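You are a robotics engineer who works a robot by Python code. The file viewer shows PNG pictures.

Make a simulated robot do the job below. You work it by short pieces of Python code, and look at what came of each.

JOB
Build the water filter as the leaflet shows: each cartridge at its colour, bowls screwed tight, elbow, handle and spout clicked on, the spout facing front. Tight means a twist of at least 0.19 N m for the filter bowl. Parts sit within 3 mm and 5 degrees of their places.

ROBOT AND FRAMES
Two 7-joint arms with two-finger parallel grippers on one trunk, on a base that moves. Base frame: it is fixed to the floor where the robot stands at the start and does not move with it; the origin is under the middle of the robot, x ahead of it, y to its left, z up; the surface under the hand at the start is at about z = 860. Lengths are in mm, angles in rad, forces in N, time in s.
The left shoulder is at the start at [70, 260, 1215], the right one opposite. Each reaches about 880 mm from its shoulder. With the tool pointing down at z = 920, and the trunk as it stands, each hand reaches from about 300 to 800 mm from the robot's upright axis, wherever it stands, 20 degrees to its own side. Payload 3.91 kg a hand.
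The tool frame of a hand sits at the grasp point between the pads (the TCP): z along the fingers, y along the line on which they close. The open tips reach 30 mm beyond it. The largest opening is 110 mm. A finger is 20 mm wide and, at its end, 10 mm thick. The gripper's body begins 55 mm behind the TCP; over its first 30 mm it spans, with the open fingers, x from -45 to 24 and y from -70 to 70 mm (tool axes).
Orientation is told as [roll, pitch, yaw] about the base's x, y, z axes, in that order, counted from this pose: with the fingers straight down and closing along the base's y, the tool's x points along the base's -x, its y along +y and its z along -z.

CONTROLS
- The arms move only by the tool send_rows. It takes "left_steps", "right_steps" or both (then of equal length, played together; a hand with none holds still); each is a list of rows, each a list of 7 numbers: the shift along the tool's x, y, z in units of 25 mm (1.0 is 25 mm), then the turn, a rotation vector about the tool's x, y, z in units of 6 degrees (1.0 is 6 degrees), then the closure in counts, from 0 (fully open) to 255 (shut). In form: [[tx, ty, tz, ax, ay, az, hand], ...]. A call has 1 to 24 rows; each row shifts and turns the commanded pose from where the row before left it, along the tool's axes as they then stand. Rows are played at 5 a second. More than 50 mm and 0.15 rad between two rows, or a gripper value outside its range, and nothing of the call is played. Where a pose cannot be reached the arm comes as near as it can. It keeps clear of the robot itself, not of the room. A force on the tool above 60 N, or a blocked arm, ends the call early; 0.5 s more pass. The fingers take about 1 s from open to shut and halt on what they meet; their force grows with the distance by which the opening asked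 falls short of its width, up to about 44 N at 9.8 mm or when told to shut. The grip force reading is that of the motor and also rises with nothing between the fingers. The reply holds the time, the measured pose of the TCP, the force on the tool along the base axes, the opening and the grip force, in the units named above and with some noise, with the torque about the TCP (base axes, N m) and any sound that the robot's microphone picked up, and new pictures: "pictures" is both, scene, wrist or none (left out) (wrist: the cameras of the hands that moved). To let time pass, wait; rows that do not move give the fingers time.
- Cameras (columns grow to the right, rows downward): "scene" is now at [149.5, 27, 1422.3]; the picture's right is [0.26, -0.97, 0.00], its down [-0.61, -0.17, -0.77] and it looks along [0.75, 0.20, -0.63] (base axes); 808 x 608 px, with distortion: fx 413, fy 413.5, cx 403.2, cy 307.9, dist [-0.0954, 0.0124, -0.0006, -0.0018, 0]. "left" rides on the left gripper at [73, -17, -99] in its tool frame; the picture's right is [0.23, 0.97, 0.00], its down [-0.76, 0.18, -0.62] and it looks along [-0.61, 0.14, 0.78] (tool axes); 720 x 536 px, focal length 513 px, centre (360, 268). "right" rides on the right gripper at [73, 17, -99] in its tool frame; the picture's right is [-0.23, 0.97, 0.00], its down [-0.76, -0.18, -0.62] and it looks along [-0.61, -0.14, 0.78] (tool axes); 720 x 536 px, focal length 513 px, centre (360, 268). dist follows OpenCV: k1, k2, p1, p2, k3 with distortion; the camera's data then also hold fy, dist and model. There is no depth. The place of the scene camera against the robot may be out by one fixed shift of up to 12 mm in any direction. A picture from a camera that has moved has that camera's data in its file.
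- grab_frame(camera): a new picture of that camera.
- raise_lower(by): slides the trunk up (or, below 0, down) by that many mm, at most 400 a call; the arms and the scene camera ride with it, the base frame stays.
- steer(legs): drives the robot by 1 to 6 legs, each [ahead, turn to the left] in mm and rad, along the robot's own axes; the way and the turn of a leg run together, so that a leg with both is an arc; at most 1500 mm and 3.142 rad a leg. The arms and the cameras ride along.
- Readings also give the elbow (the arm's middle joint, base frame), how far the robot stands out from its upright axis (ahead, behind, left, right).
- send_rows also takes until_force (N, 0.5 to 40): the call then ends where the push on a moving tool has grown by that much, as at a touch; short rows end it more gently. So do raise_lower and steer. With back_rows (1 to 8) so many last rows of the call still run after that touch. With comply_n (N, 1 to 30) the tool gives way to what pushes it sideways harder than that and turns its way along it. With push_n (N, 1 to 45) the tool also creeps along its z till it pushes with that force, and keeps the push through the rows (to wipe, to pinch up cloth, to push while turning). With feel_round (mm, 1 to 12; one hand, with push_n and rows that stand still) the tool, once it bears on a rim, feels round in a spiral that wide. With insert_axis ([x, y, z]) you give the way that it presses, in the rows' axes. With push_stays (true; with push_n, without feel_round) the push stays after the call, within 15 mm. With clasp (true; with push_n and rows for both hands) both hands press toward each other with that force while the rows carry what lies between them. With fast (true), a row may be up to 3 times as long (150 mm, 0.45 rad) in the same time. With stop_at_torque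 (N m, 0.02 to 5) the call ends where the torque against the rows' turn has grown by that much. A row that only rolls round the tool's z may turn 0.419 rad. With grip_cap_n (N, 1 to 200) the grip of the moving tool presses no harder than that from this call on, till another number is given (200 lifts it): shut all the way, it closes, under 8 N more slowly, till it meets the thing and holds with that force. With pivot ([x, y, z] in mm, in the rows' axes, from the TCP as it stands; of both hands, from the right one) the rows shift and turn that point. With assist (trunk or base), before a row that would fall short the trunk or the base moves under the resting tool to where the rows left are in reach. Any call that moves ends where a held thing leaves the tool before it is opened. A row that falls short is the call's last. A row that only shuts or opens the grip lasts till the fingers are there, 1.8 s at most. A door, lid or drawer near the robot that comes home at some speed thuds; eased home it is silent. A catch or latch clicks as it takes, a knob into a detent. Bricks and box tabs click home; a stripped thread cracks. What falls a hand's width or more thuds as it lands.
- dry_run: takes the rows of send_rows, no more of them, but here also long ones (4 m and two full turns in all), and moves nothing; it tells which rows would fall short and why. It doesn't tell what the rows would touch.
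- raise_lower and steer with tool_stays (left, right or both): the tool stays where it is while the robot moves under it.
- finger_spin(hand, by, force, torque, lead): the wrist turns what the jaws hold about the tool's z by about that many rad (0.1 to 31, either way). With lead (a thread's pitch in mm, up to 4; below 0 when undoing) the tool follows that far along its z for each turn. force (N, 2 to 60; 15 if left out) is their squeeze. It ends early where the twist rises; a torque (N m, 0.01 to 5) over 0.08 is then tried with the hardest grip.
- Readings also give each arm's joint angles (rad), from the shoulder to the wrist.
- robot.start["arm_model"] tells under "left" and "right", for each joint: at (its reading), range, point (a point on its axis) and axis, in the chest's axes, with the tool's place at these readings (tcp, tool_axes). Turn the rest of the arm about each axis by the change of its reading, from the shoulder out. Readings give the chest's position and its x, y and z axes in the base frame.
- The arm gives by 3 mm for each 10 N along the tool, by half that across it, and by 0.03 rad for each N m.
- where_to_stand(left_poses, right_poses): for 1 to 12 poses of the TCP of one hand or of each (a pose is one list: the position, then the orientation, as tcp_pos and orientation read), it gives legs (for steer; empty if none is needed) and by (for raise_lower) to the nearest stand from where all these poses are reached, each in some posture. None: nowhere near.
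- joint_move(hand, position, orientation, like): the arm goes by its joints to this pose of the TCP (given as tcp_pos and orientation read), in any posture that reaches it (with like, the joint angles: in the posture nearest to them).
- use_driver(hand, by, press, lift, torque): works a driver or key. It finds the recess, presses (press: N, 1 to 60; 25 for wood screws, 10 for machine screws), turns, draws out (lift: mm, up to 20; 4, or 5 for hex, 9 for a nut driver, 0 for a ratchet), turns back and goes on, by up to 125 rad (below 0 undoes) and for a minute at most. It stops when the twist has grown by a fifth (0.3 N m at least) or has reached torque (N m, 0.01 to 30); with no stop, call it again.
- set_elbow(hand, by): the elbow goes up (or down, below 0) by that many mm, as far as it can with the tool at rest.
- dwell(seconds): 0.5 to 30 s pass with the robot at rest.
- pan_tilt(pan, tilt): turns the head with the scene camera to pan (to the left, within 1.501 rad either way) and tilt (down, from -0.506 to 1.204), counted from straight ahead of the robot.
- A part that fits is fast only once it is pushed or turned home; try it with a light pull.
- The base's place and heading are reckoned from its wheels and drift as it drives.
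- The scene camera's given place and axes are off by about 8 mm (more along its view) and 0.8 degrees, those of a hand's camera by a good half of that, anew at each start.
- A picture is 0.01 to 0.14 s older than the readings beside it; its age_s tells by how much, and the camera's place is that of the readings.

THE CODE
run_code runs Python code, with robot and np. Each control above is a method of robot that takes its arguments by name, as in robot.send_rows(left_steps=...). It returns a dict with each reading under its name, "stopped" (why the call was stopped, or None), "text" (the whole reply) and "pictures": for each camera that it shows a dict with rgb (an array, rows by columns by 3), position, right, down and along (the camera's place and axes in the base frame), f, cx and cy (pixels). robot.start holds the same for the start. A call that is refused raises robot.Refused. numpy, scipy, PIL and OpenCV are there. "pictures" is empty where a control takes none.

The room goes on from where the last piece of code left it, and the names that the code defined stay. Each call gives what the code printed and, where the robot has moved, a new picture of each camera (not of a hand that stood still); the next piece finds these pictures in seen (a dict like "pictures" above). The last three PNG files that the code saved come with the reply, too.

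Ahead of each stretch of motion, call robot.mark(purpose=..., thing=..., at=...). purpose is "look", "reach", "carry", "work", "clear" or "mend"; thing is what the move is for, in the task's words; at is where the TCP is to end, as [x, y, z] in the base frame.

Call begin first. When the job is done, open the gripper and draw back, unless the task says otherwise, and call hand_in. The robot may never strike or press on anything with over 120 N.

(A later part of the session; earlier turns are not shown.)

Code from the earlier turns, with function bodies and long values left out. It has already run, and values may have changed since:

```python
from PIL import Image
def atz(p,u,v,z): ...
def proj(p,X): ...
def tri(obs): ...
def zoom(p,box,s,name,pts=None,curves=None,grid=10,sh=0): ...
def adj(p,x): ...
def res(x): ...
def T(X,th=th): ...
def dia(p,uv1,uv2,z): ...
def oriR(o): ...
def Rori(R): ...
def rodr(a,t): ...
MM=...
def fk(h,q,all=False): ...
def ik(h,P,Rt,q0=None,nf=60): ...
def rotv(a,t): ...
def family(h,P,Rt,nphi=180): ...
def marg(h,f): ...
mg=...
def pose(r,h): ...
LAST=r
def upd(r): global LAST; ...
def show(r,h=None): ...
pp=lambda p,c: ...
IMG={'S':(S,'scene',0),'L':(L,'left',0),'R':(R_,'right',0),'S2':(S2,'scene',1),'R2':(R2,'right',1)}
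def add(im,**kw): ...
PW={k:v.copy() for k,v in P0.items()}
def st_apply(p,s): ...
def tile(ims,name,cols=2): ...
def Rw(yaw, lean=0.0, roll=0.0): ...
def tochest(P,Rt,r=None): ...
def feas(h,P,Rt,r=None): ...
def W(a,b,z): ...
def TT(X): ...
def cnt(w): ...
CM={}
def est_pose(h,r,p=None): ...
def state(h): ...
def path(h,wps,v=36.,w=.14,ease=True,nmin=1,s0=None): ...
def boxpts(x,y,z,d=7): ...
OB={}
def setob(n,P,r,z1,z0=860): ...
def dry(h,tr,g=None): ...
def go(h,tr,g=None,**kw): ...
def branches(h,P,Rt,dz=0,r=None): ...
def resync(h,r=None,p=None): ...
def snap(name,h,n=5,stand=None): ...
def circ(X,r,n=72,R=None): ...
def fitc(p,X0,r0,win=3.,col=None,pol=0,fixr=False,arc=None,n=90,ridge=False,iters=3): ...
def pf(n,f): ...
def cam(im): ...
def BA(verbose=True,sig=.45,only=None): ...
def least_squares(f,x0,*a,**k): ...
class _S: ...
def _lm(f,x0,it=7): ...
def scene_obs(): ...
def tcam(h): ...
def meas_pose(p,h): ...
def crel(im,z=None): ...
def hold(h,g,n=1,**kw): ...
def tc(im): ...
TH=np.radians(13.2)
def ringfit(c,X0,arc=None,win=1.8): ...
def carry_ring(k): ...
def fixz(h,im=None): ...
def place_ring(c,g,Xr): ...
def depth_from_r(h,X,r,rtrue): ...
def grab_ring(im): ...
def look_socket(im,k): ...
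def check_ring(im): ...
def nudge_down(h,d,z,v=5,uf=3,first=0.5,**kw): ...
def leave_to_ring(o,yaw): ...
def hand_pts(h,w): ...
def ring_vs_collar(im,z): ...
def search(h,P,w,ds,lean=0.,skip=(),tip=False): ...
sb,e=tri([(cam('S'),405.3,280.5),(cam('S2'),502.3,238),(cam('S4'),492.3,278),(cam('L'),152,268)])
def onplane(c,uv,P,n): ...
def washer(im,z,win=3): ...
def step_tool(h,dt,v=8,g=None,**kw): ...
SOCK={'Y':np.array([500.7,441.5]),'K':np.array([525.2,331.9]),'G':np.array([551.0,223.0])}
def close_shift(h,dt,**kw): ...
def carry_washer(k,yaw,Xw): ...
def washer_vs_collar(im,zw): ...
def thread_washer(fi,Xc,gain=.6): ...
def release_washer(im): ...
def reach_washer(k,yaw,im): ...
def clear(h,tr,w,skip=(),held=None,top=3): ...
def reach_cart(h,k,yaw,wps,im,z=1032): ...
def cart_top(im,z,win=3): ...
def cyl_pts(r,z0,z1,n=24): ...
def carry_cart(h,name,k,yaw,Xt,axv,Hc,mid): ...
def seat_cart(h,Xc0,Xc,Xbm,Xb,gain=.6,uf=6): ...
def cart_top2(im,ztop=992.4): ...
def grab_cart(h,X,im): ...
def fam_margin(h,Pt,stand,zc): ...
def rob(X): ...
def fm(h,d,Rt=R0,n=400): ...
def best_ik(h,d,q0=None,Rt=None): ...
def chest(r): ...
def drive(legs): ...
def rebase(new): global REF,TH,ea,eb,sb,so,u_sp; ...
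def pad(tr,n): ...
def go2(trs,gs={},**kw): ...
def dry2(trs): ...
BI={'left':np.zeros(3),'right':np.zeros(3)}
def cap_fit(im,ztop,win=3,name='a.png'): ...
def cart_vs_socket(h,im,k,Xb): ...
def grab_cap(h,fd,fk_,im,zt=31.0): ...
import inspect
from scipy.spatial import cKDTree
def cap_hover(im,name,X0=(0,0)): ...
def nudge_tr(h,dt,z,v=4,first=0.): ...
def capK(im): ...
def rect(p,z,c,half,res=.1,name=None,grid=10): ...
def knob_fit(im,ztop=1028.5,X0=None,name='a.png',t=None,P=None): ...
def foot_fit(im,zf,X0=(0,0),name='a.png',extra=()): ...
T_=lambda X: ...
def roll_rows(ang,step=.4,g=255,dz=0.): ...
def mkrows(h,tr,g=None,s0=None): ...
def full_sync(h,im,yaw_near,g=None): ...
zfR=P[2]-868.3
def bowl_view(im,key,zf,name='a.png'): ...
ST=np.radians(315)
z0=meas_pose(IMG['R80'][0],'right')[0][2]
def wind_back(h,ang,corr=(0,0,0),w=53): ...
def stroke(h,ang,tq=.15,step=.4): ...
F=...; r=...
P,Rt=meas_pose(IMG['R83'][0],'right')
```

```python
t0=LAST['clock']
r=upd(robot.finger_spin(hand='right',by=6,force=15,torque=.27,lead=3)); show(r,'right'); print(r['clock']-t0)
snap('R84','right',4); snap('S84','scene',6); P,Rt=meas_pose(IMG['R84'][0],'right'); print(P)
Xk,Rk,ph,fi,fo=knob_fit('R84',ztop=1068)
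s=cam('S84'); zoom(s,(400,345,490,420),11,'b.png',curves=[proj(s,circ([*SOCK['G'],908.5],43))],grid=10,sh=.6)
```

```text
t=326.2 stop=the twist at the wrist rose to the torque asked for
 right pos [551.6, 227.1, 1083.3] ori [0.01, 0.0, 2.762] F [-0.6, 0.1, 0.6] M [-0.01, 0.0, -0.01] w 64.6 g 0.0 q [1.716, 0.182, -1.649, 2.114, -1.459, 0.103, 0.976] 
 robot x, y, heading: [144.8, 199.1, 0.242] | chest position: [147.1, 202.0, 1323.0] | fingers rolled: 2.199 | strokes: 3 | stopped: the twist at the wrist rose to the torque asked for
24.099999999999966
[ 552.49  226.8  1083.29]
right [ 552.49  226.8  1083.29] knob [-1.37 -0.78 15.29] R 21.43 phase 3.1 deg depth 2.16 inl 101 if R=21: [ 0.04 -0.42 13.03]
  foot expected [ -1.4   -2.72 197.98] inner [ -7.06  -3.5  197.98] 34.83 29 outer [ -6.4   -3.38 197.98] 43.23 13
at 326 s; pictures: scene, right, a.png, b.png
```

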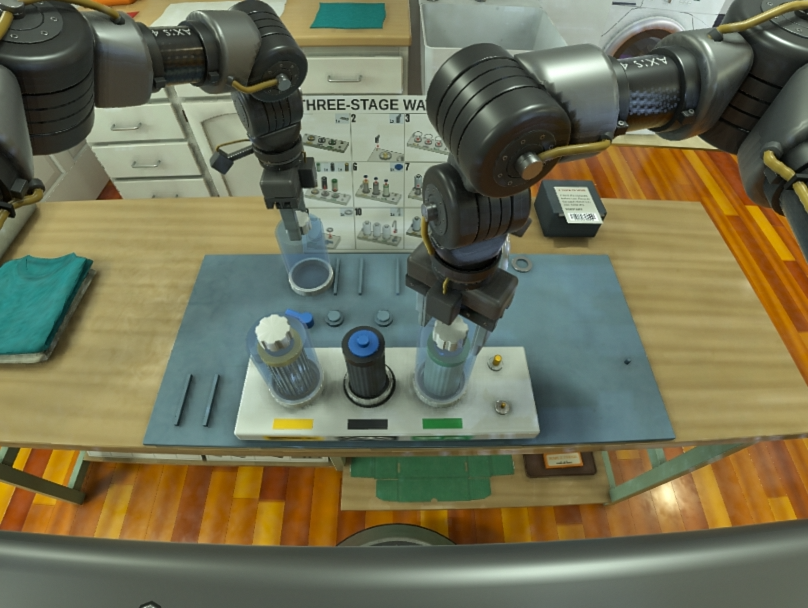

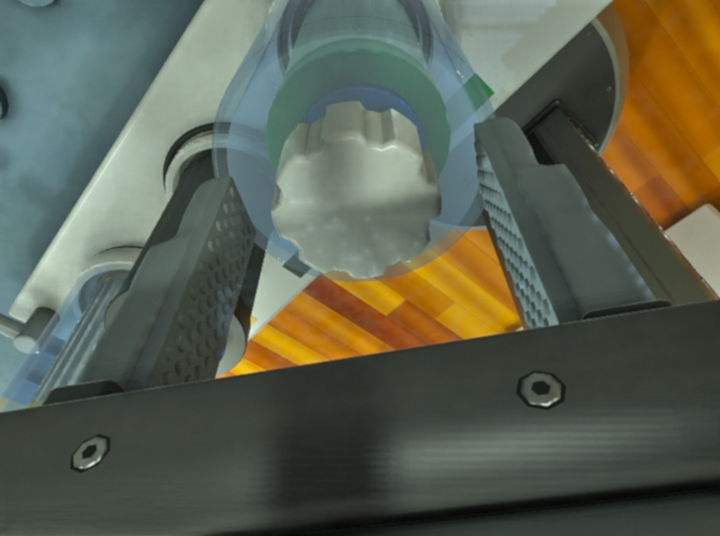

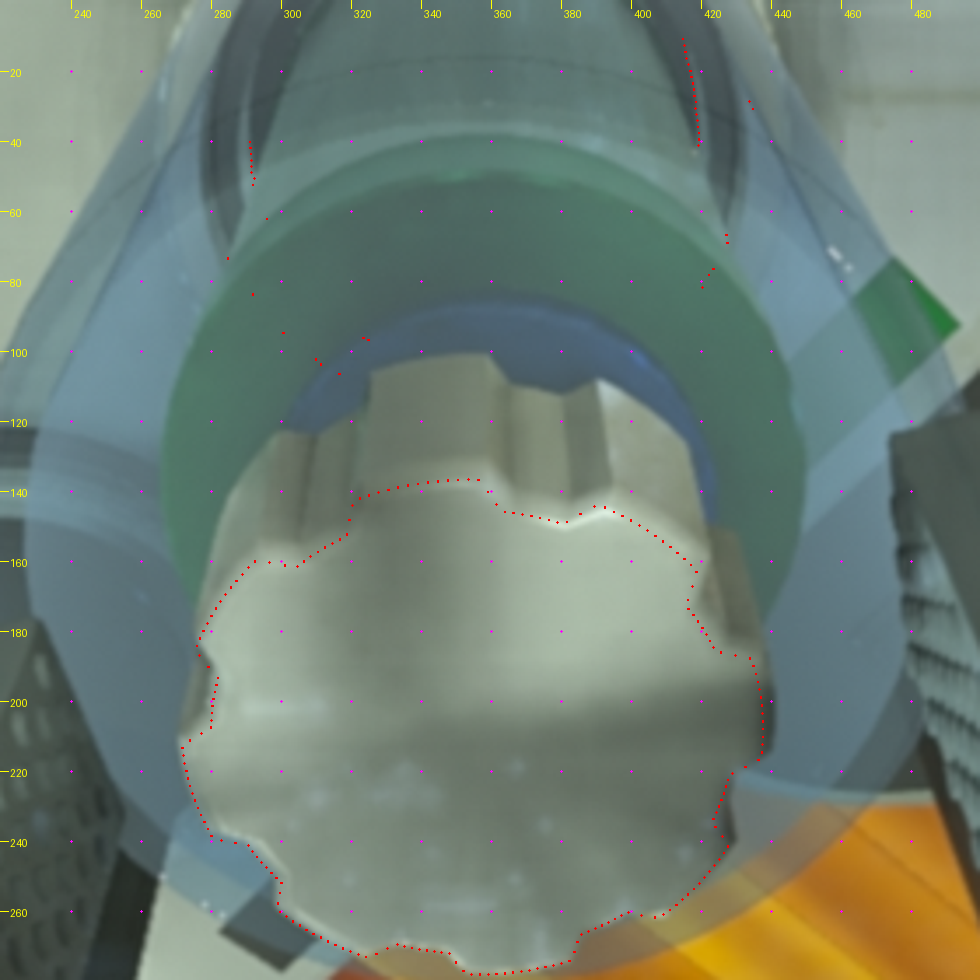

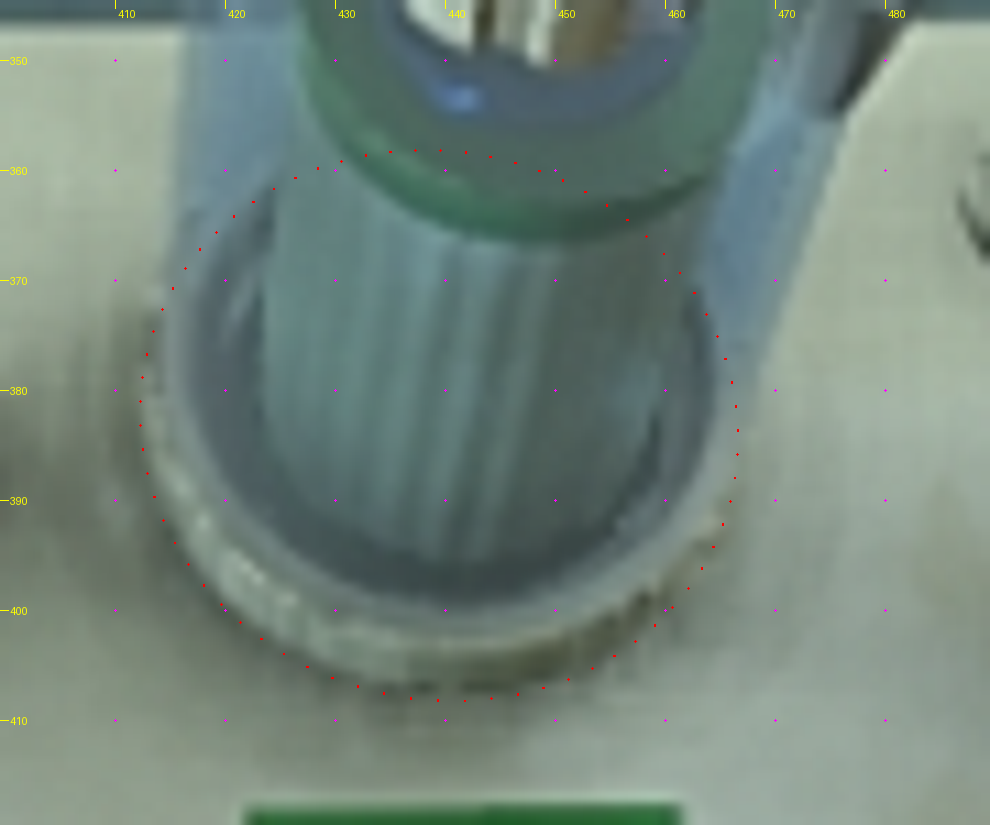

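```python
for k in('cartG','capG','capGk'): OB.pop(k)
setob('bG',SOCK['G'],43,1049); setob('bGk',SOCK['G'],22,1068)
print({k:(np.round(v,1),np.round(TT(v),1)) for k,v in PW.items() if k in('handle','hstub','sstub','trim','ring')}); print([k for k in PW])
def scan(h,P,ds,lean=0.,w=30,skip=()):
    for d in ds:
        o=feas(h,np.array(P,float),Rw(TH+d,lean)); cl=clear(h,[np.array([*P,TH+d,lean])],w,skip=skip,top=2)
        print('   ',h,'d %.2f'%d,[(n,v[0]) for n,v in cl],None if o is None else (round(float(o[1]),2),o[0].round(2)))
sk=('hstub','sstub','handle','handle2','bowlM','bowlMk')
for h in('left','right'):
    print('hstub'); scan(h,[*PW['hstub'][:2],945],np.radians([-180,-135,-90,-45,0,45,90,135]),skip=sk)
    print('handle'); scan(h,[*PW['handle'][:2],905],np.radians([-180,-135,-90,-45,0,45,90,135]),skip=sk)
print('sstub'); scan('right',[*PW['sstub'][:2],945],np.radians([-180,-135,-90,-45,0,45,90,135]),skip=sk)
```

```text
{'handle': (array([630.1, 482.6, 890.1]), array([726.2, 320.3, 890.1])), 'sstub': (array([605.4, 143.3, 928.8]), array([622.1,  -3.5, 928.8])), 'hstub': (array([532.9, 126. , 920.6]), array([547.6,  -3.2, 920.6]))}
['w1', 'w2', 'w3', 'cy', 'ck', 'cg', 'handle', 'capA', 'capB', 'elbow', 'o3', 'sstub', 'estub', 'bowlM', 'mBR', 'mBL', 'matBR', 'pY', 'pK', 'pG', 'hstub', 'o1', 'o2', 'mFL', 'mFR', 'bowlL', 'bowlR', 'cY', 'cK', 'cG', 'w1o', 'w2o', 'w3o', 'capC', 'rimL', 'rimM', 'rimR']
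hstub
    left d -3.14 [('bG', -8), ('bGk', 13)] None
    left d -2.36 [('bG', -22), ('bGk', -18)] None
    left d -1.57 [('bG', -3), ('bGk', 18)] None
    left d -0.79 [('bG', -8), ('bGk', 13)] None
    left d 0.00 [('bG', -8), ('bGk', 13)] None
    left d 0.79 [('bG', 8), ('bGk', 29)] None
    left d 1.57 [('bG', 8), ('bGk', 28)] None
    left d 2.36 [('bG', -8), ('bGk', 13)] None
handle
    left d -3.14 [('barb', 44), ('bY', 47)] (0.43, array([ 1.53,  0.28, -2.09,  1.5 , -1.03, -0.  , -0.34]))
    left d -2.36 [('bY', 31), ('barb', 32)] (0.43, array([ 1.55,  0.27, -2.14,  1.5 , -1.  ,  0.01,  0.46]))
    left d -1.57 [('bY', 31), ('barb', 36)] (0.44, array([ 1.54,  0.27, -2.12,  1.5 , -1.01,  0.01,  1.24]))
    left d -0.79 [('bY', 17), ('bYk', 38)] (0.44, array([ 1.53,  0.28, -2.11,  1.5 , -1.02,  0.  ,  2.02]))
    left d 0.00 [('bY', -12), ('bYk', 9)] (0.28, array([ 1.43,  0.32, -1.9 ,  1.47, -1.19, -0.09,  2.73]))
    left d 0.79 [('bY', 31), ('barb', 32)] (0.35, array([ 1.57,  0.25, -2.19,  1.51, -0.95,  0.04, -2.65]))
    left d 1.57 [('bY', 31), ('barb', 36)] (0.44, array([ 1.54,  0.27, -2.12,  1.5 , -1.01,  0.01, -1.9 ]))
    left d 2.36 [('bY', 31), ('barb', 48)] (0.44, array([ 1.53,  0.27, -2.11,  1.5 , -1.02,  0.  , -1.12]))
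hstub
    right d -3.14 [('bG', -8), ('bGk', 13)] (0.27, array([ 1.6 ,  0.33, -2.13,  2.24, -1.11, -0.31,  0.26]))
    right d -2.36 [('bG', -9), ('bGk', 12)] (0.25, array([ 1.71,  0.25, -2.31,  2.25, -0.91, -0.3 , -0.51]))
    right d -1.57 [('bG', -22), ('bGk', -18)] (0.15, array([ 1.77,  0.19, -2.41,  2.25, -0.79, -0.3 , -1.29]))
    right d -0.79 [('bG', -8), ('bGk', 13)] (0.2, array([ 1.49,  0.38, -1.97,  2.24, -1.27, -0.32, -2.1 ]))
    right d 0.00 [('bG', -8), ('bGk', 13)] (0.13, array([ 1.62,  0.31, -2.17,  2.25, -1.06, -0.31, -2.88]))
    right d 0.79 [('bG', 8), ('bGk', 29)] (0.27, array([ 1.69,  0.27, -2.27,  2.25, -0.96, -0.3 ,  2.63]))
    right d 1.57 [('bG', 8), ('bGk', 28)] (0.17, array([ 1.76,  0.2 , -2.39,  2.25, -0.82, -0.3 ,  1.85]))
    right d 2.36 [('bG', -8), ('bGk', 13)] (0.15, array([ 1.46,  0.39, -1.92,  2.24, -1.32, -0.32,  1.04]))
handle
    right d -3.14 [('barb', 44), ('bY', 47)] None
    right d -2.36 [('bY', 31), ('barb', 32)] None
    right d -1.57 [('bY', 31), ('barb', 36)] None
    right d -0.79 [('bY', 31), ('bYk', 52)] None
    right d 0.00 [('bY', -12), ('bYk', 9)] None
    right d 0.79 [('bY', 9), ('bYk', 30)] None
    right d 1.57 [('bY', 31), ('barb', 36)] None
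    right d 2.36 [('bY', 31), ('barb', 48)] None
sstub
    right d -3.14 [('bG', -10), ('bGk', 11)] (0.41, array([ 1.63,  0.35, -2.13,  2.  , -1.05, -0.16,  0.01]))
    right d -2.36 [('bG', -11), ('bGk', 10)] (0.4, array([ 1.65,  0.34, -2.16,  2.  , -1.02, -0.15, -0.77]))
    right d -1.57 [('bG', -12), ('bGk', 9)] (0.37, array([ 1.67,  0.33, -2.19,  2.  , -0.99, -0.14, -1.54]))
    right d -0.79 [('bG', -22), ('bGk', -19)] (0.38, array([ 1.62,  0.36, -2.1 ,  1.99, -1.08, -0.16, -2.35]))
    right d 0.00 [('bG', -10), ('bGk', 11)] None
    right d 0.79 [('bG', -11), ('bGk', 10)] (0.41, array([ 1.65,  0.34, -2.15,  2.  , -1.03, -0.15,  2.37]))
    right d 1.57 [('bG', 6), ('bGk', 27)] (0.38, array([ 1.67,  0.33, -2.19,  2.  , -1.  , -0.15,  1.6 ]))
    right d 2.36 [('bG', 5), ('bGk', 23)] (0.38, array([ 1.61,  0.36, -2.09,  1.99, -1.09, -0.16,  0.79]))
at 326 s; pictures: none, as the robot has not moved
```

```python
ims=[]
for im in ('L62','L63','R78','L71'):
    c=cam(im); uv=proj(c,[PW['handle']])[0]; print(im,uv,c['position'])
    I=rect(c,890,PW['handle'][:2]+np.array([0,12]),45,.18); ims.append(I)
o=Image.new('RGB',(1000,1000)); [o.paste(I,((i%2)*500,(i//2)*500)) for i,I in enumerate(ims)]; o.save('a.png')
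zoom(cam('L63'),(480,135,610,230),8,'b.png',grid=10,sh=.5); zoom(cam('R78'),(630,40,720,110),10,'c.png',grid=10,sh=.5)
```

```text
L62 [517.39 188.06] [ 435.04  480.43 1179.62]
L63 [522.08 199.9 ] [ 436.54  480.93 1162.22]
R78 [671.09  76.63] [ 481.76  230.52 1317.26]
L71 [461.1  121.24] [ 429.95  469.85 1316.43]
at 326 s; pictures: a.png, b.png, c.png
```

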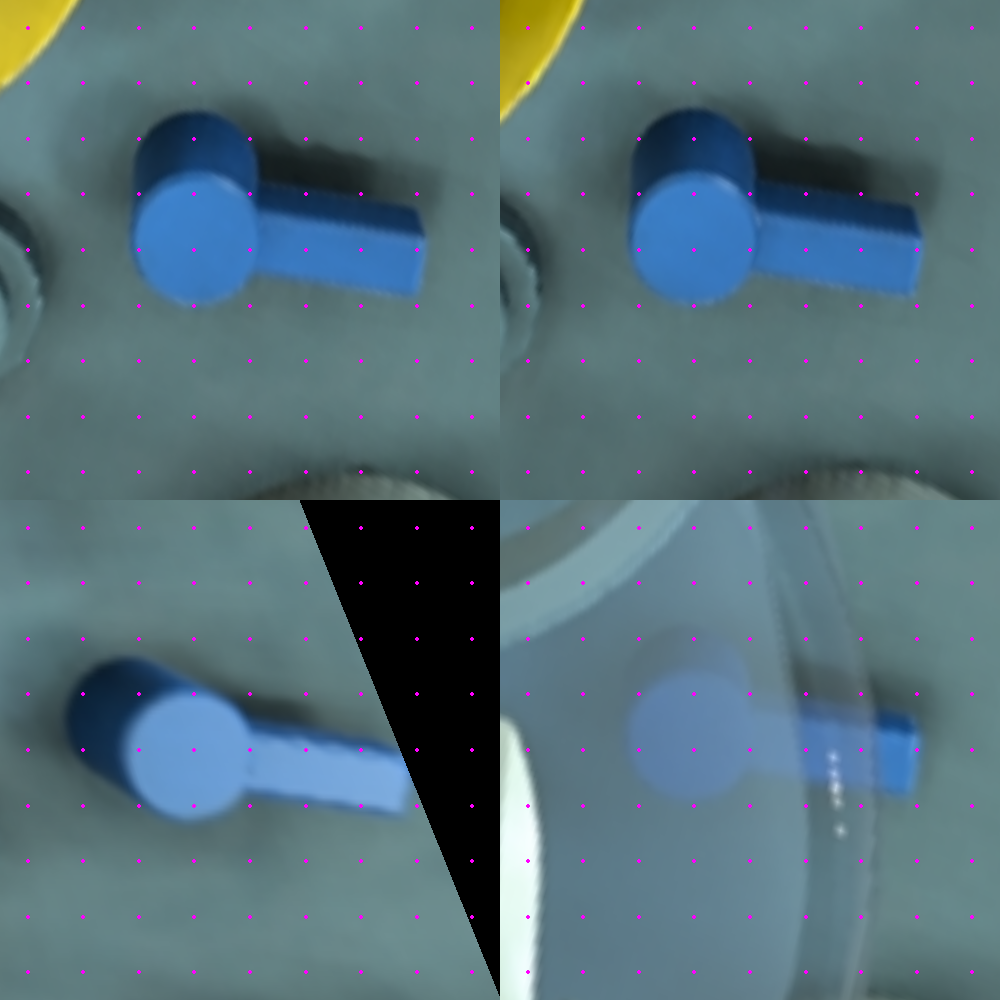

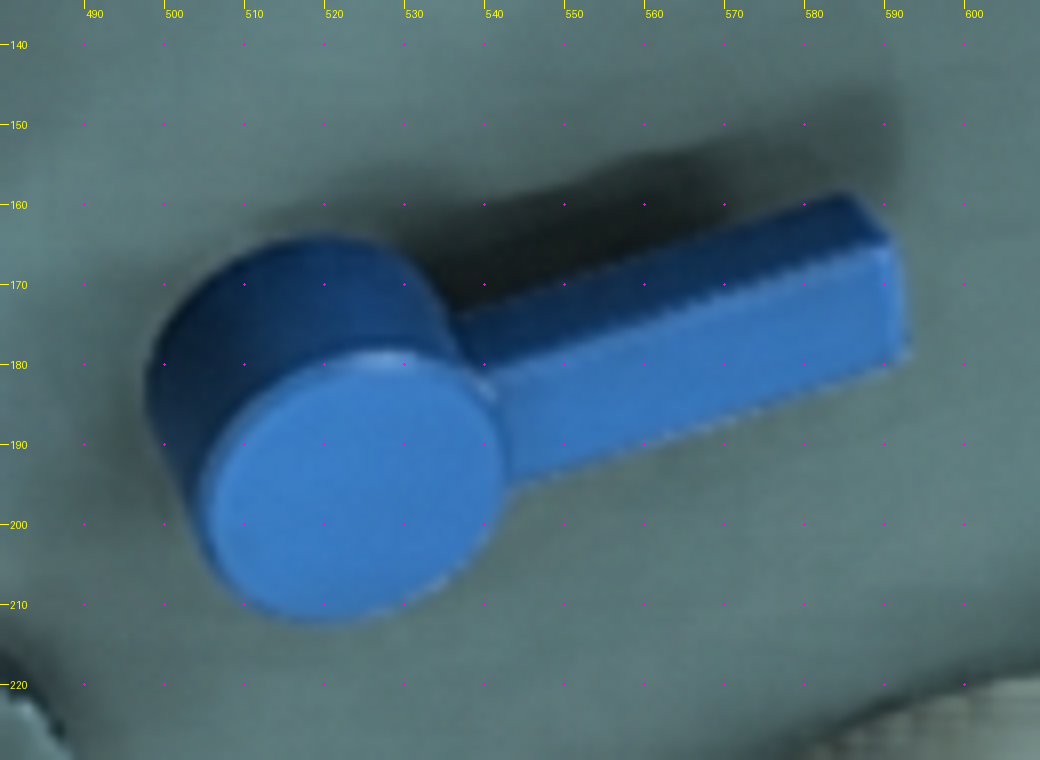

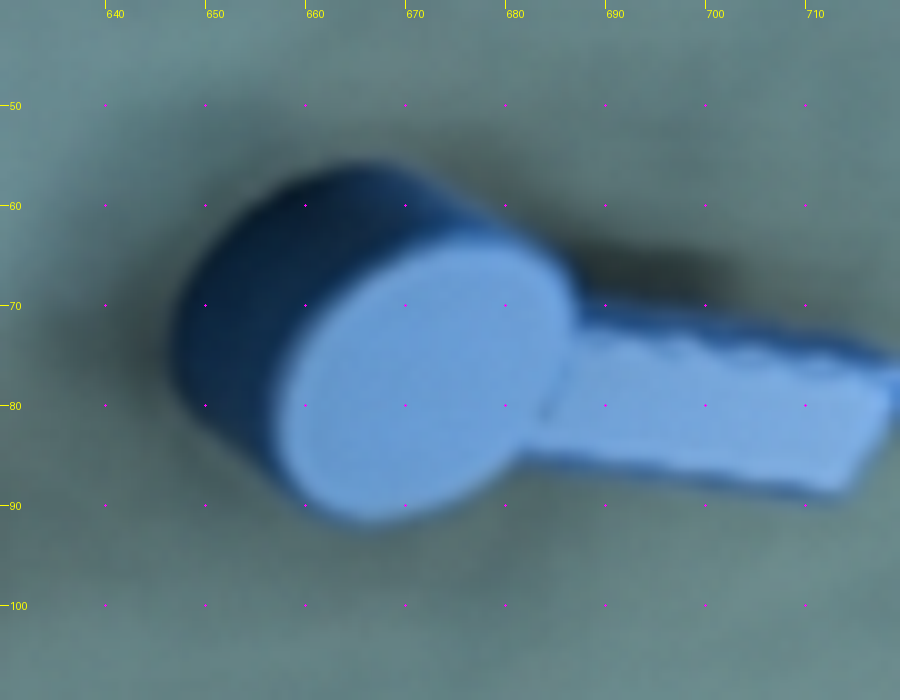

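```python
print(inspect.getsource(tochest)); print(MM['left']['lo'],MM['left']['hi'])
def fake(legs,dz=0):
    p,hd=chest(LAST); p=np.array(p,float); h0=hd
    for a,t in legs:
        if abs(t)<1e-6: p[:2]+=a*np.array([np.cos(hd),np.sin(hd)])
        else: p[:2]+=a/t*np.array([np.sin(hd+t)-np.sin(hd),np.cos(hd)-np.cos(hd+t)])
        hd+=t
    Cx=rodr([0,0,1],hd-h0)@np.array(LAST['chest axes']).T
    return {'chest position':[p[0],p[1],LAST['chest position'][2]+dz],'chest axes':Cx.T.tolist()}
ringP=W(865,-97,900)
T={'hpick':([*PW['handle'][:2],902],np.radians(247.7),0),'hplace':([*PW['hstub'][:2],945],np.pi/2,.1),'hhigh':([*PW['hstub'][:2],1110],np.pi/2,.1),'ring':(ringP,1.6,0),'rplace':([*PW['sstub'][:2],941],1.9,.1),'spick':([*sb[:2],1010],np.pi,0),'splace':([*PW['sstub'][:2],1055],np.pi,0)}
def mg(h,k,r):
    P,d,l=T[k]; o=feas(h,np.array(P,float),Rw(TH+d,l),r); return '  -- ' if o is None else '%5.2f'%o[1]
print(' '*28,list(T))
for legs in ([(0,0)],[(0,-.3)],[(0,-.45)],[(0,-.6)],[(-40,-.45)],[(0,.2)],[(0,.3)],[(-40,.2)],[(-40,.3)],[(-70,.3)],[(-70,.4)],[(-40,.4)]):
    r=fake(legs)
    for h in (('left','right') if legs[0][1]<=0 else ('right',)): print('%-20s %-6s'%(legs,h),' '.join('%9s'%mg(h,k,r) for k in T))
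```

```text
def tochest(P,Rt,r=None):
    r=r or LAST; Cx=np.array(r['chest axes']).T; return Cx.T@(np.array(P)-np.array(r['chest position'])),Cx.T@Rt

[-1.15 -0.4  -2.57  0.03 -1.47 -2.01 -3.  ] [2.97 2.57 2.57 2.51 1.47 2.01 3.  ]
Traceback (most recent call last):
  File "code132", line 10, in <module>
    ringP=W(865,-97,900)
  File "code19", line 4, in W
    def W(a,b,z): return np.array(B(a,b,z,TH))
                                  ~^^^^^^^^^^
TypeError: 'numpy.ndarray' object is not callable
at 326 s; pictures: none, as the robot has not moved
```

```python
def W(a,b,z): return np.array([a*np.cos(TH)-b*np.sin(TH),a*np.sin(TH)+b*np.cos(TH),z])
print(TT(W(865,-97,900)))
ringP=W(865,-97,900)
T={'hpick':([*PW['handle'][:2],902],np.radians(247.7),0),'hplace':([*PW['hstub'][:2],945],np.pi/2,.1),'hhigh':([*PW['hstub'][:2],1110],np.pi/2,.1),'ring':(ringP,1.6,0),'rplace':([*PW['sstub'][:2],941],1.9,.1),'spick':([*sb[:2],1010],np.pi,0),'splace':([*PW['sstub'][:2],1055],np.pi,0)}
def mg(h,k,r):
    P,d,l=T[k]; o=feas(h,np.array(P,float),Rw(TH+d,l),r); return '  -- ' if o is None else '%5.2f'%o[1]
print(' '*28,list(T))
for legs in ([(0,0)],[(0,-.3)],[(0,-.45)],[(0,-.6)],[(-40,-.45)],[(0,.2)],[(0,.3)],[(-40,.2)],[(-40,.3)],[(-70,.3)],[(-70,.4)],[(-40,.4)]):
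    r=fake(legs)
    for h in (('left','right') if legs[0][1]<=0 else ('right',)): print('%-20s %-6s'%(legs,h),' '.join('%9s'%mg(h,k,r) for k in T))
```

```text
[865. -97. 900.]
                             ['hpick', 'hplace', 'hhigh', 'ring', 'rplace', 'spick', 'splace']
[(0, 0)]             left        0.44       --        --        --        --        --        -- 
[(0, 0)]             right        --       0.25      0.06      0.49      0.42      0.34      0.37
[(0, -0.3)]          left        0.44      0.15      0.19       --       0.21      0.14      0.30
[(0, -0.3)]          right        --       0.43      0.35       --       0.46       --       0.41
[(0, -0.45)]         left        0.43      0.28      0.33       --       0.36      0.31      0.43
[(0, -0.45)]         right        --       0.38      0.40       --       0.31       --       0.27
[(0, -0.6)]          left        0.43      0.37      0.40      0.32      0.38      0.35      0.39
[(0, -0.6)]          right        --       0.25      0.28       --       0.13       --       0.11
[(-40, -0.45)]       left        0.45      0.31      0.34       --       0.37      0.30      0.43
[(-40, -0.45)]       right        --       0.37      0.41       --       0.26       --       0.23
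[(0, 0.2)]           right       0.11      0.09       --       0.44      0.35      0.37      0.17
[(0, 0.3)]           right       0.28      0.02       --       0.45      0.13      0.36      0.07
[(-40, 0.2)]         right       0.07       --       0.01      0.42      0.42      0.35      0.32
[(-40, 0.3)]         right       0.19      0.12       --       0.44      0.39      0.36      0.03
[(-70, 0.3)]         right       0.17       --       0.02      0.45      0.45      0.34      0.21
[(-70, 0.4)]         right       0.31      0.14       --       0.44      0.40      0.39      0.15
[(-40, 0.4)]         right       0.37      0.06       --       0.45      0.31      0.35      0.13
at 326 s; pictures: none, as the robot has not moved
```

```python
c=cam('R60'); 
fo=fitc(c,W(865,-97,871.5),17.5,win=6,pol=-1,n=120); fi=fitc(c,fo['X'],11,win=3,pol=1,n=120); print(fo['X'],fo['r'],fo['inl'],fi['X'],fi['r'],fi['inl'],TT(fo['X']))
zoom(c,(600,140,720,290),6,'a.png',curves=[fo['E'],fi['E']],grid=20)
s=cam('S84'); zoom(s,(470,205,550,285),10,'b.png',curves=[proj(s,circ(fo['X'],fo['r']))],grid=10,sh=.6)
PW['ring']=fo['X'].copy()
scan('right',[*PW['ring'][:2],900],[1.0,1.3,1.6,1.9,2.2,2.5],w=50)
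```

```text
Traceback (most recent call last):
  File "code134", line 2, in <module>
    fo=fitc(c,W(865,-97,871.5),17.5,win=6,pol=-1,n=120); fi=fitc(c,fo['X'],11,win=3,pol=1,n=120); print(fo['X'],fo['r'],fo['inl'],fi['X'],fi['r'],fi['inl'],TT(fo['X']))
                                                                                                                                                            ~~^^^^^^^^^
  File "code19", line 5, in TT
    def TT(X): return T(X,TH)
                      ~^^^^^^
TypeError: 'dict' object is not callable
at 326 s; pictures: none, as the robot has not moved
```

```python
def TT(X): X=np.array(X,float); return np.array([X[0]*np.cos(TH)+X[1]*np.sin(TH),-X[0]*np.sin(TH)+X[1]*np.cos(TH),*X[2:]])
import types,dis
def gl_(co):
    s={i.argval for i in dis.get_instructions(co) if i.opname=='LOAD_GLOBAL'}
    for k in co.co_consts:
        if isinstance(k,types.CodeType): s|=gl_(k)
    return s
for n,f in list(globals().items()):
    if isinstance(f,types.FunctionType) and f.__code__.co_filename.startswith('code'):
        u=[g for g in gl_(f.__code__) if len(g)<=3 and g in globals() and g not in('np','CM','TH','OB','PW','IMG','CUR','REF','Rw','Rot','MM','BI','CAL','cnt','tc','cam','go','upd','R0','OBS','NOM','LB','LT','fk','ray')]
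        if u: print(n,[(g,type(globals()[g]).__name__) for g in u])
c=cam('R60'); 
fo=fitc(c,W(865,-97,871.5),17.5,win=6,pol=-1,n=120); fi=fitc(c,fo['X'],11,win=3,pol=1,n=120); print(fo['X'],fo['r'],fo['inl'],fi['X'],fi['r'],fi['inl'],TT(fo['X']))
zoom(c,(600,140,720,290),6,'a.png',curves=[fo['E'],fi['E']],grid=20)
s=cam('S84'); zoom(s,(470,205,550,285),10,'b.png',curves=[proj(s,circ(fo['X'],fo['r']))],grid=10,sh=.6)
PW['ring']=fo['X'].copy()
scan('right',[*PW['ring'][:2],900],[1.0,1.3,1.6,1.9,2.2,2.5],w=50)
```

```text
sharp [('cv2', 'module')]
least_squares [('_lm', 'function'), ('_ls', 'function')]
ray [('cv2', 'module'), ('Kof', 'function')]
res [('adj', 'function'), ('C', 'dict')]
dia [('atz', 'function')]
ik [('cv2', 'module')]
family [('Z', 'dict')]
mg [('T', 'dict')]
pp [('adj', 'function'), ('P0', 'dict')]
cam [('NOI', 'dict'), ('adj', 'function'), ('SSH', 'ndarray')]
BA [('NOI', 'dict'), ('tri', 'function'), ('FG', 'ndarray'), ('T', 'dict'), ('SSH', 'ndarray'), ('adj', 'function')]
snap [('avg', 'function')]
pf [('TT', 'function')]
_lm [('_S', 'type')]
scene_obs [('W', 'function')]
tcam [('adj', 'function')]
carry_ring [('TT', 'function'), ('dry', 'function')]
leave_to_ring [('W', 'function'), ('dry', 'function')]
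look_socket [('pf', 'function')]
washer [('RED', 'tuple')]
carry_washer [('dry', 'function')]
washer_vs_collar [('RED', 'tuple')]
release_washer [('RED', 'tuple')]
reach_washer [('dry', 'function')]
reach_cart [('dry', 'function')]
carry_cart [('dry', 'function')]
rebase [('so', 'ndarray'), ('sb', 'ndarray')]
go2 [('pad', 'function')]
dry2 [('pad', 'function')]
capK [('yK', 'float64')]
T_ [('P', 'ndarray'), ('Rt', 'ndarray')]
full_sync [('RB', 'dict')]
gl_ [('gl_', 'function'), ('dis', 'module')]
[866.81 110.22 871.5 ] 21.10835103337055 67 [866.96 110.1  871.5 ] 13.312863197464326 93 [868.36 -97.3  871.5 ]
    right d 1.00 [('spout0', 9), ('spout1', 16)] (0.5, array([ 0.97,  0.1 , -0.01,  0.55, -0.94, -1.5 , -0.14]))
    right d 1.30 [('spout1', 16), ('spout0', 20)] (0.5, array([ 0.98,  0.1 , -0.03,  0.53, -0.96, -1.48, -0.41]))
    right d 1.60 [('leaflet', 16), ('spout0', 25)] (0.5, array([ 0.98,  0.1 , -0.02,  0.53, -0.96, -1.48, -0.72]))
    right d 1.90 [('leaflet', 7), ('spout0', 25)] (0.5, array([ 0.98,  0.1 , -0.02,  0.53, -0.96, -1.48, -1.02]))
    right d 2.20 [('leaflet', 8), ('spout0', 20)] (0.5, array([ 0.98,  0.1 , -0.02,  0.54, -0.96, -1.48, -1.32]))
    right d 2.50 [('leaflet', 7), ('spout0', 10)] (0.5, array([ 0.98,  0.1 , -0.02,  0.54, -0.96, -1.48, -1.62]))
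at 326 s; pictures: a.png, b.png
```

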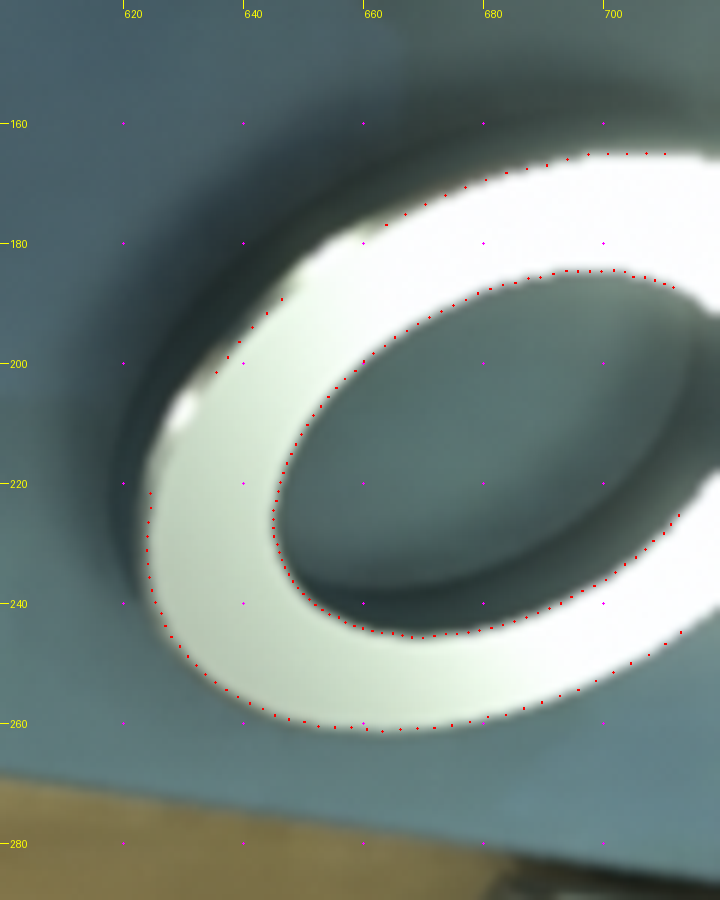

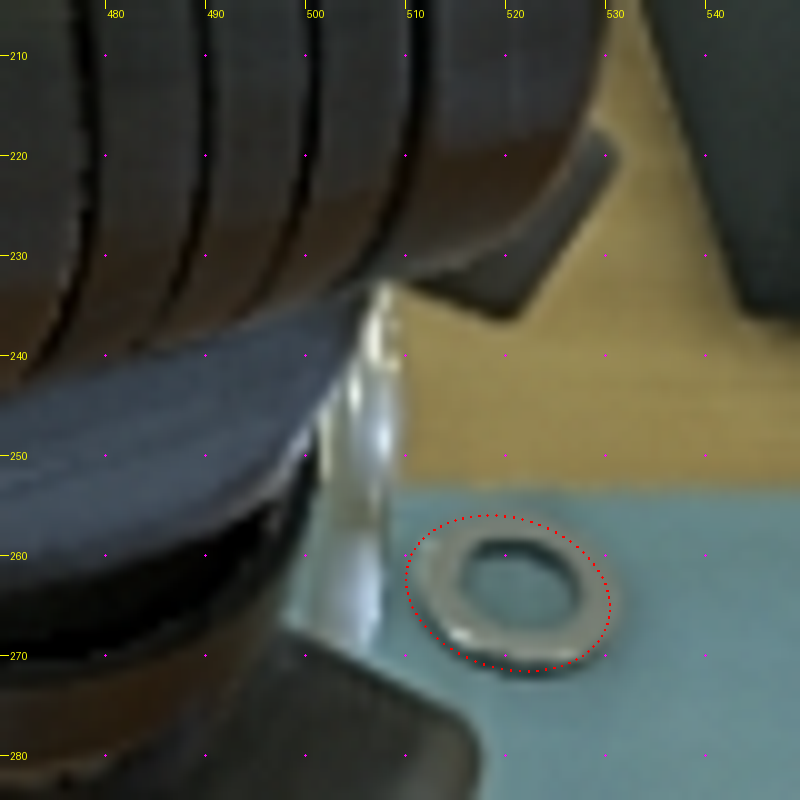

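```python
TG=T
def T(X,th): X=np.array(X,float); return np.array([X[0]*np.cos(th)+X[1]*np.sin(th),-X[0]*np.sin(th)+X[1]*np.cos(th),*X[2:]])
def B(a,b,z,th): return np.array([a*np.cos(th)-b*np.sin(th),a*np.sin(th)+b*np.cos(th),z])
snap('L85','left',5); XkM,RkM,phM,fiM,foM=knob_fit('L85')
full_sync('right','R84',2.76)
PR=CM['right']['P']; yRg=TH+1.5; HRg=np.array([*PW['ring'][:2],928])+[0,0,0]-BI['right']
tr=path('right',[(PR+[0,0,32],),(W(690,-30,1120),TH+1.9),(W(825,-108,1075),yRg),(HRg+[-3,-6,50],yRg),(HRg,yRg)],v=36)
print(len(tr),clear('right',tr[2:],64,top=6))
P,Rt=meas_pose(IMG['L85'][0],'left'); zfL=P[2]-868.3; OB.pop('bowlM',None); OB.pop('bowlMk',None)
dL=Rw(CM['left']['yaw'])@np.array([XkM[0],XkM[1],0])*.6; PL=CM['left']['P']+dL; y0=CM['left']['yaw']; yl=TH-.55
SK=np.array([*SOCK['K'],0])-np.array([-.7,-1.2,0]); zc=1042.5+zfL
s0=np.array([*PL,y0,0])
tl=path('left',[(PL+[0,0,35],y0),(PL+[-20,-18,130],y0+.25),(np.array([625,425,zc+22]),y0+.6),(np.array([560,365,zc+22]),y0+.9),(SK+[3,3,zc+10],yl),(SK+[0,0,zc+2],yl)],v=33,s0=s0)
held=cyl_pts(43,36,zfL,40); print(len(tl),clear('left',tl,43,held=held,top=6))
tl=np.vstack([[s0]*5,tl]); n=max(len(tl),len(tr)); a_,b_=pad(tl,n),pad(tr,n)
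print(min(cKDTree(a_[i][:3]+np.vstack([hand_pts('left',43),held])@Rw(*a_[i][3:]).T).query(b_[i][:3]+hand_pts('right',64)@Rw(*b_[i][3:]).T)[0].min() for i in range(n)))
print(dry2({'left':tl,'right':tr})); print(feas('left',tl[-1][:3],Rw(yl)),feas('left',np.array([*SOCK['K'],1090]),Rw(yl)))
```

```text
left [ 731.78  512.62 1043.83] knob [ 0.57 -0.89 15.33] R 21.51 phase 1.1 deg depth 2.11 inl 150 if R=21: [ 2.21 -1.3  12.7 ]
  foot expected [  0.17  -0.85 158.53] inner [  0.06  -0.97 158.53] 37.09 79 outer [  0.38  -0.96 158.53] 42.77 80
sync right [ 553.29  227.6  1083.29] 2.763854891762393 [-0.57  0.16 -0.  ]
17 [('leaflet', (20, 14)), ('spout0', (22, 14)), ('spout2', (23, 14)), ('spout1', (24, 14)), ('bGk', (27, 0)), ('spout3', (28, 14))]
15 [('cartK', (18, 14)), ('capKk', (21, 12)), ('bY', (21, 12)), ('capK', (24, 14)), ('bG', (27, 14)), ('leaflet', (29, 0))]
210.4251094128376
every row is in reach
(array([ 2.07,  0.15, -1.6 ,  2.04, -1.38,  0.46,  2.95]), np.float64(0.05024217573221801)) (array([ 1.72,  0.11, -1.63,  2.06, -1.46,  0.11,  2.98]), np.float64(0.007981464267948324))
at 326 s; pictures: scene, a.png
```

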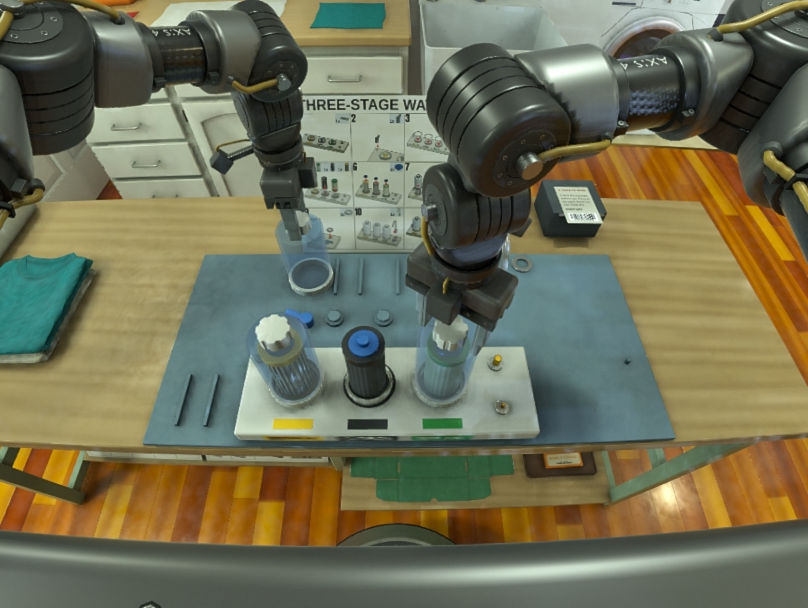

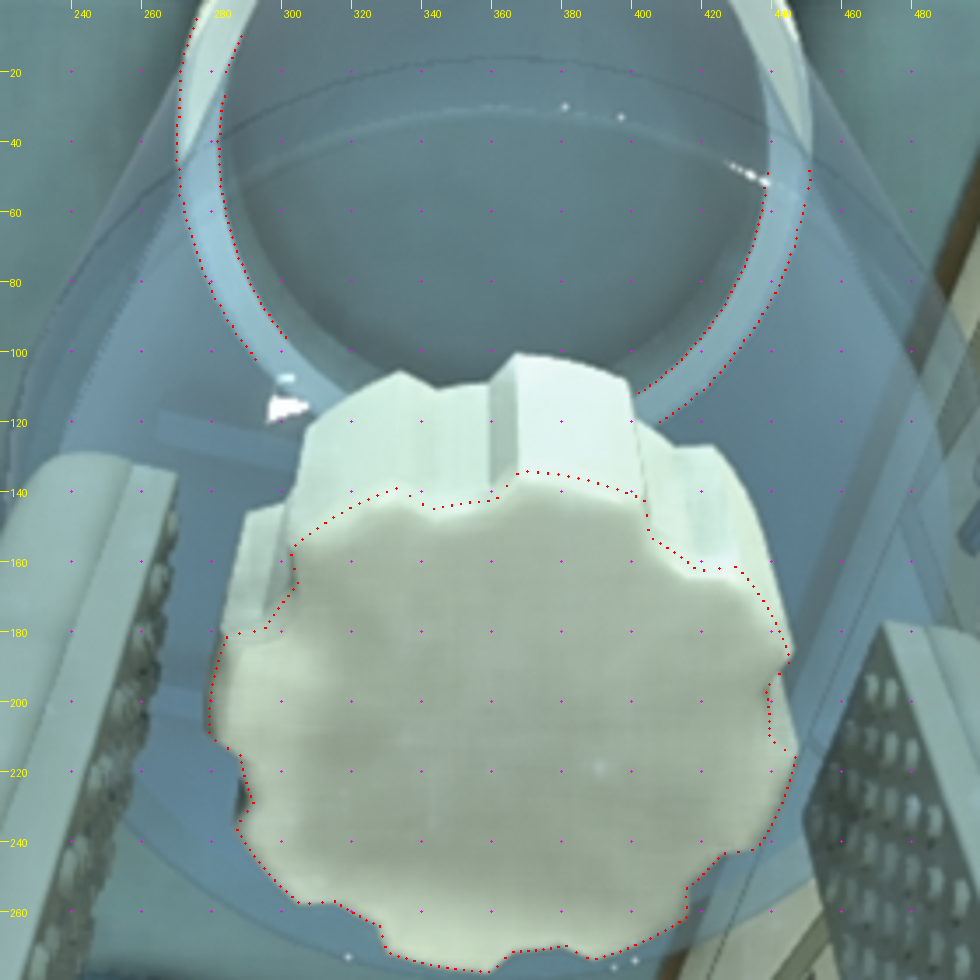

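```python
robot.mark(purpose='reach',thing='filter bowl',at=[float(x) for x in PL])
r=close_shift('left',[XkM[0]*.6,XkM[1]*.6,0],grip_cap_n=200); assert 40<r['left_width']<45
snap('L86','left',4); P,Rt=meas_pose(IMG['L86'][0],'left'); zfL=P[2]-868.3; fi,fo=foot_fit('L86',zfL,name='c.png'); assert np.abs(fi['X'][:2]).max()<1.6
PL=CM['left']['P']; yl=TH-.87; zc=1042.5+zfL
tl=path('left',[(PL+[0,0,35],y0),(PL+[-20,-18,130],y0+.15),(np.array([625,425,zc+22]),y0+.4),(np.array([560,365,zc+22]),y0+.6),(SK+[3,3,zc+10],yl),(SK+[0,0,zc+2],yl)],v=30)
print(len(tl),clear('left',tl,43,held=held,top=4)); n=max(len(tl),len(tr)); a_,b_=pad(tl,n),pad(tr,n)
dmin=min(cKDTree(a_[i][:3]+np.vstack([hand_pts('left',43),held])@Rw(*a_[i][3:]).T).query(b_[i][:3]+hand_pts('right',64)@Rw(*b_[i][3:]).T)[0].min() for i in range(n)); print(dmin); assert dmin>120
txt=dry2({'left':tl,'right':tr}); print(txt); assert 'every row' in txt
robot.mark(purpose='carry',thing='filter bowl',at=[float(SK[0]),float(SK[1]),float(917+zfL)])
r=go2({'left':tl,'right':tr},{'right':np.concatenate([[cnt(64)]*4,np.linspace(cnt(64),cnt(58),5)])})
snap('L87','left',5); snap('R87','right',5); snap('S87','scene',4); o=bowl_view('L87','K',zfL)
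```

```text
t=327.8 stop=None
 left pos [732.4, 511.9, 1043.1] ori [0.0, 0.001, -1.32] F [0.0, 0.4, -0.3] M [-0.01, 0.02, 0.02] w 42.6 g 43.7 q [1.747, 0.154, -2.103, 1.093, -1.194, 0.382, 0.981] 
 left joints allow a turn about the tool's z of: [4.189, -2.094] | robot x, y, heading: [144.8, 199.1, 0.242] | chest position: [146.9, 202.0, 1323.0]
 cmd [ 730.55  515.14 1043.  ] err [ 1.85 -3.24  0.1 ] [ 0.06  0.01 -0.46]
  foot inner [ -0.14  -0.2  158.66] 37.17 79 outer [  0.2   -0.2  158.66] 42.84 81
16 [('cartK', (19, 15)), ('bY', (21, 12)), ('capKk', (22, 12)), ('capK', (24, 15))]
210.42393617264108
every row is in reach
t=331.6 stop=None
 left pos [526.6, 336.5, 1219.2] ori [0.001, 0.001, -0.638] F [0.4, 0.1, -1.9] M [0.0, 0.02, -0.03] w 42.6 g 43.8 q [2.197, 0.133, -1.765, 2.047, -1.178, 0.501, 2.651]
 right pos [866.7, 108.6, 926.6] ori [0.002, -0.001, 1.732] F [0.1, 0.3, 0.1] M [0.0, 0.03, -0.02] w 57.6 g 0.1 q [1.491, 0.126, -2.279, 0.616, -1.038, 0.513, 0.737] 
 left joints allow a turn about the tool's z of: [5.76, -0.349] | right joints allow a turn about the tool's z of: [2.618, -4.014] | robot x, y, heading: [144.8, 199.1, 0.242] | chest position: [145.4, 202.5, 1322.2]
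left err [ 0.79 -0.28 -0.96] [ 0.08  0.01 -0.35]
right err [-0.91 -2.42 -1.4 ] [ 0.04  0.12 -0.35]
  foot inner [ -0.15  -0.22 158.66] 37.21 77 outer [  0.19  -0.03 158.66] 42.91 80
 P [ 525.63  336.41 1219.05] cart expected [ -0.24  -1.25 187.75] seen [  1.     0.05 187.75] 28.76 102 | collar expected [ -0.34  -1.41 299.55] foot world [ 525.57  336.62 1043.4 ]
at 332 s; pictures: scene, right, left, c.png, a.png
```

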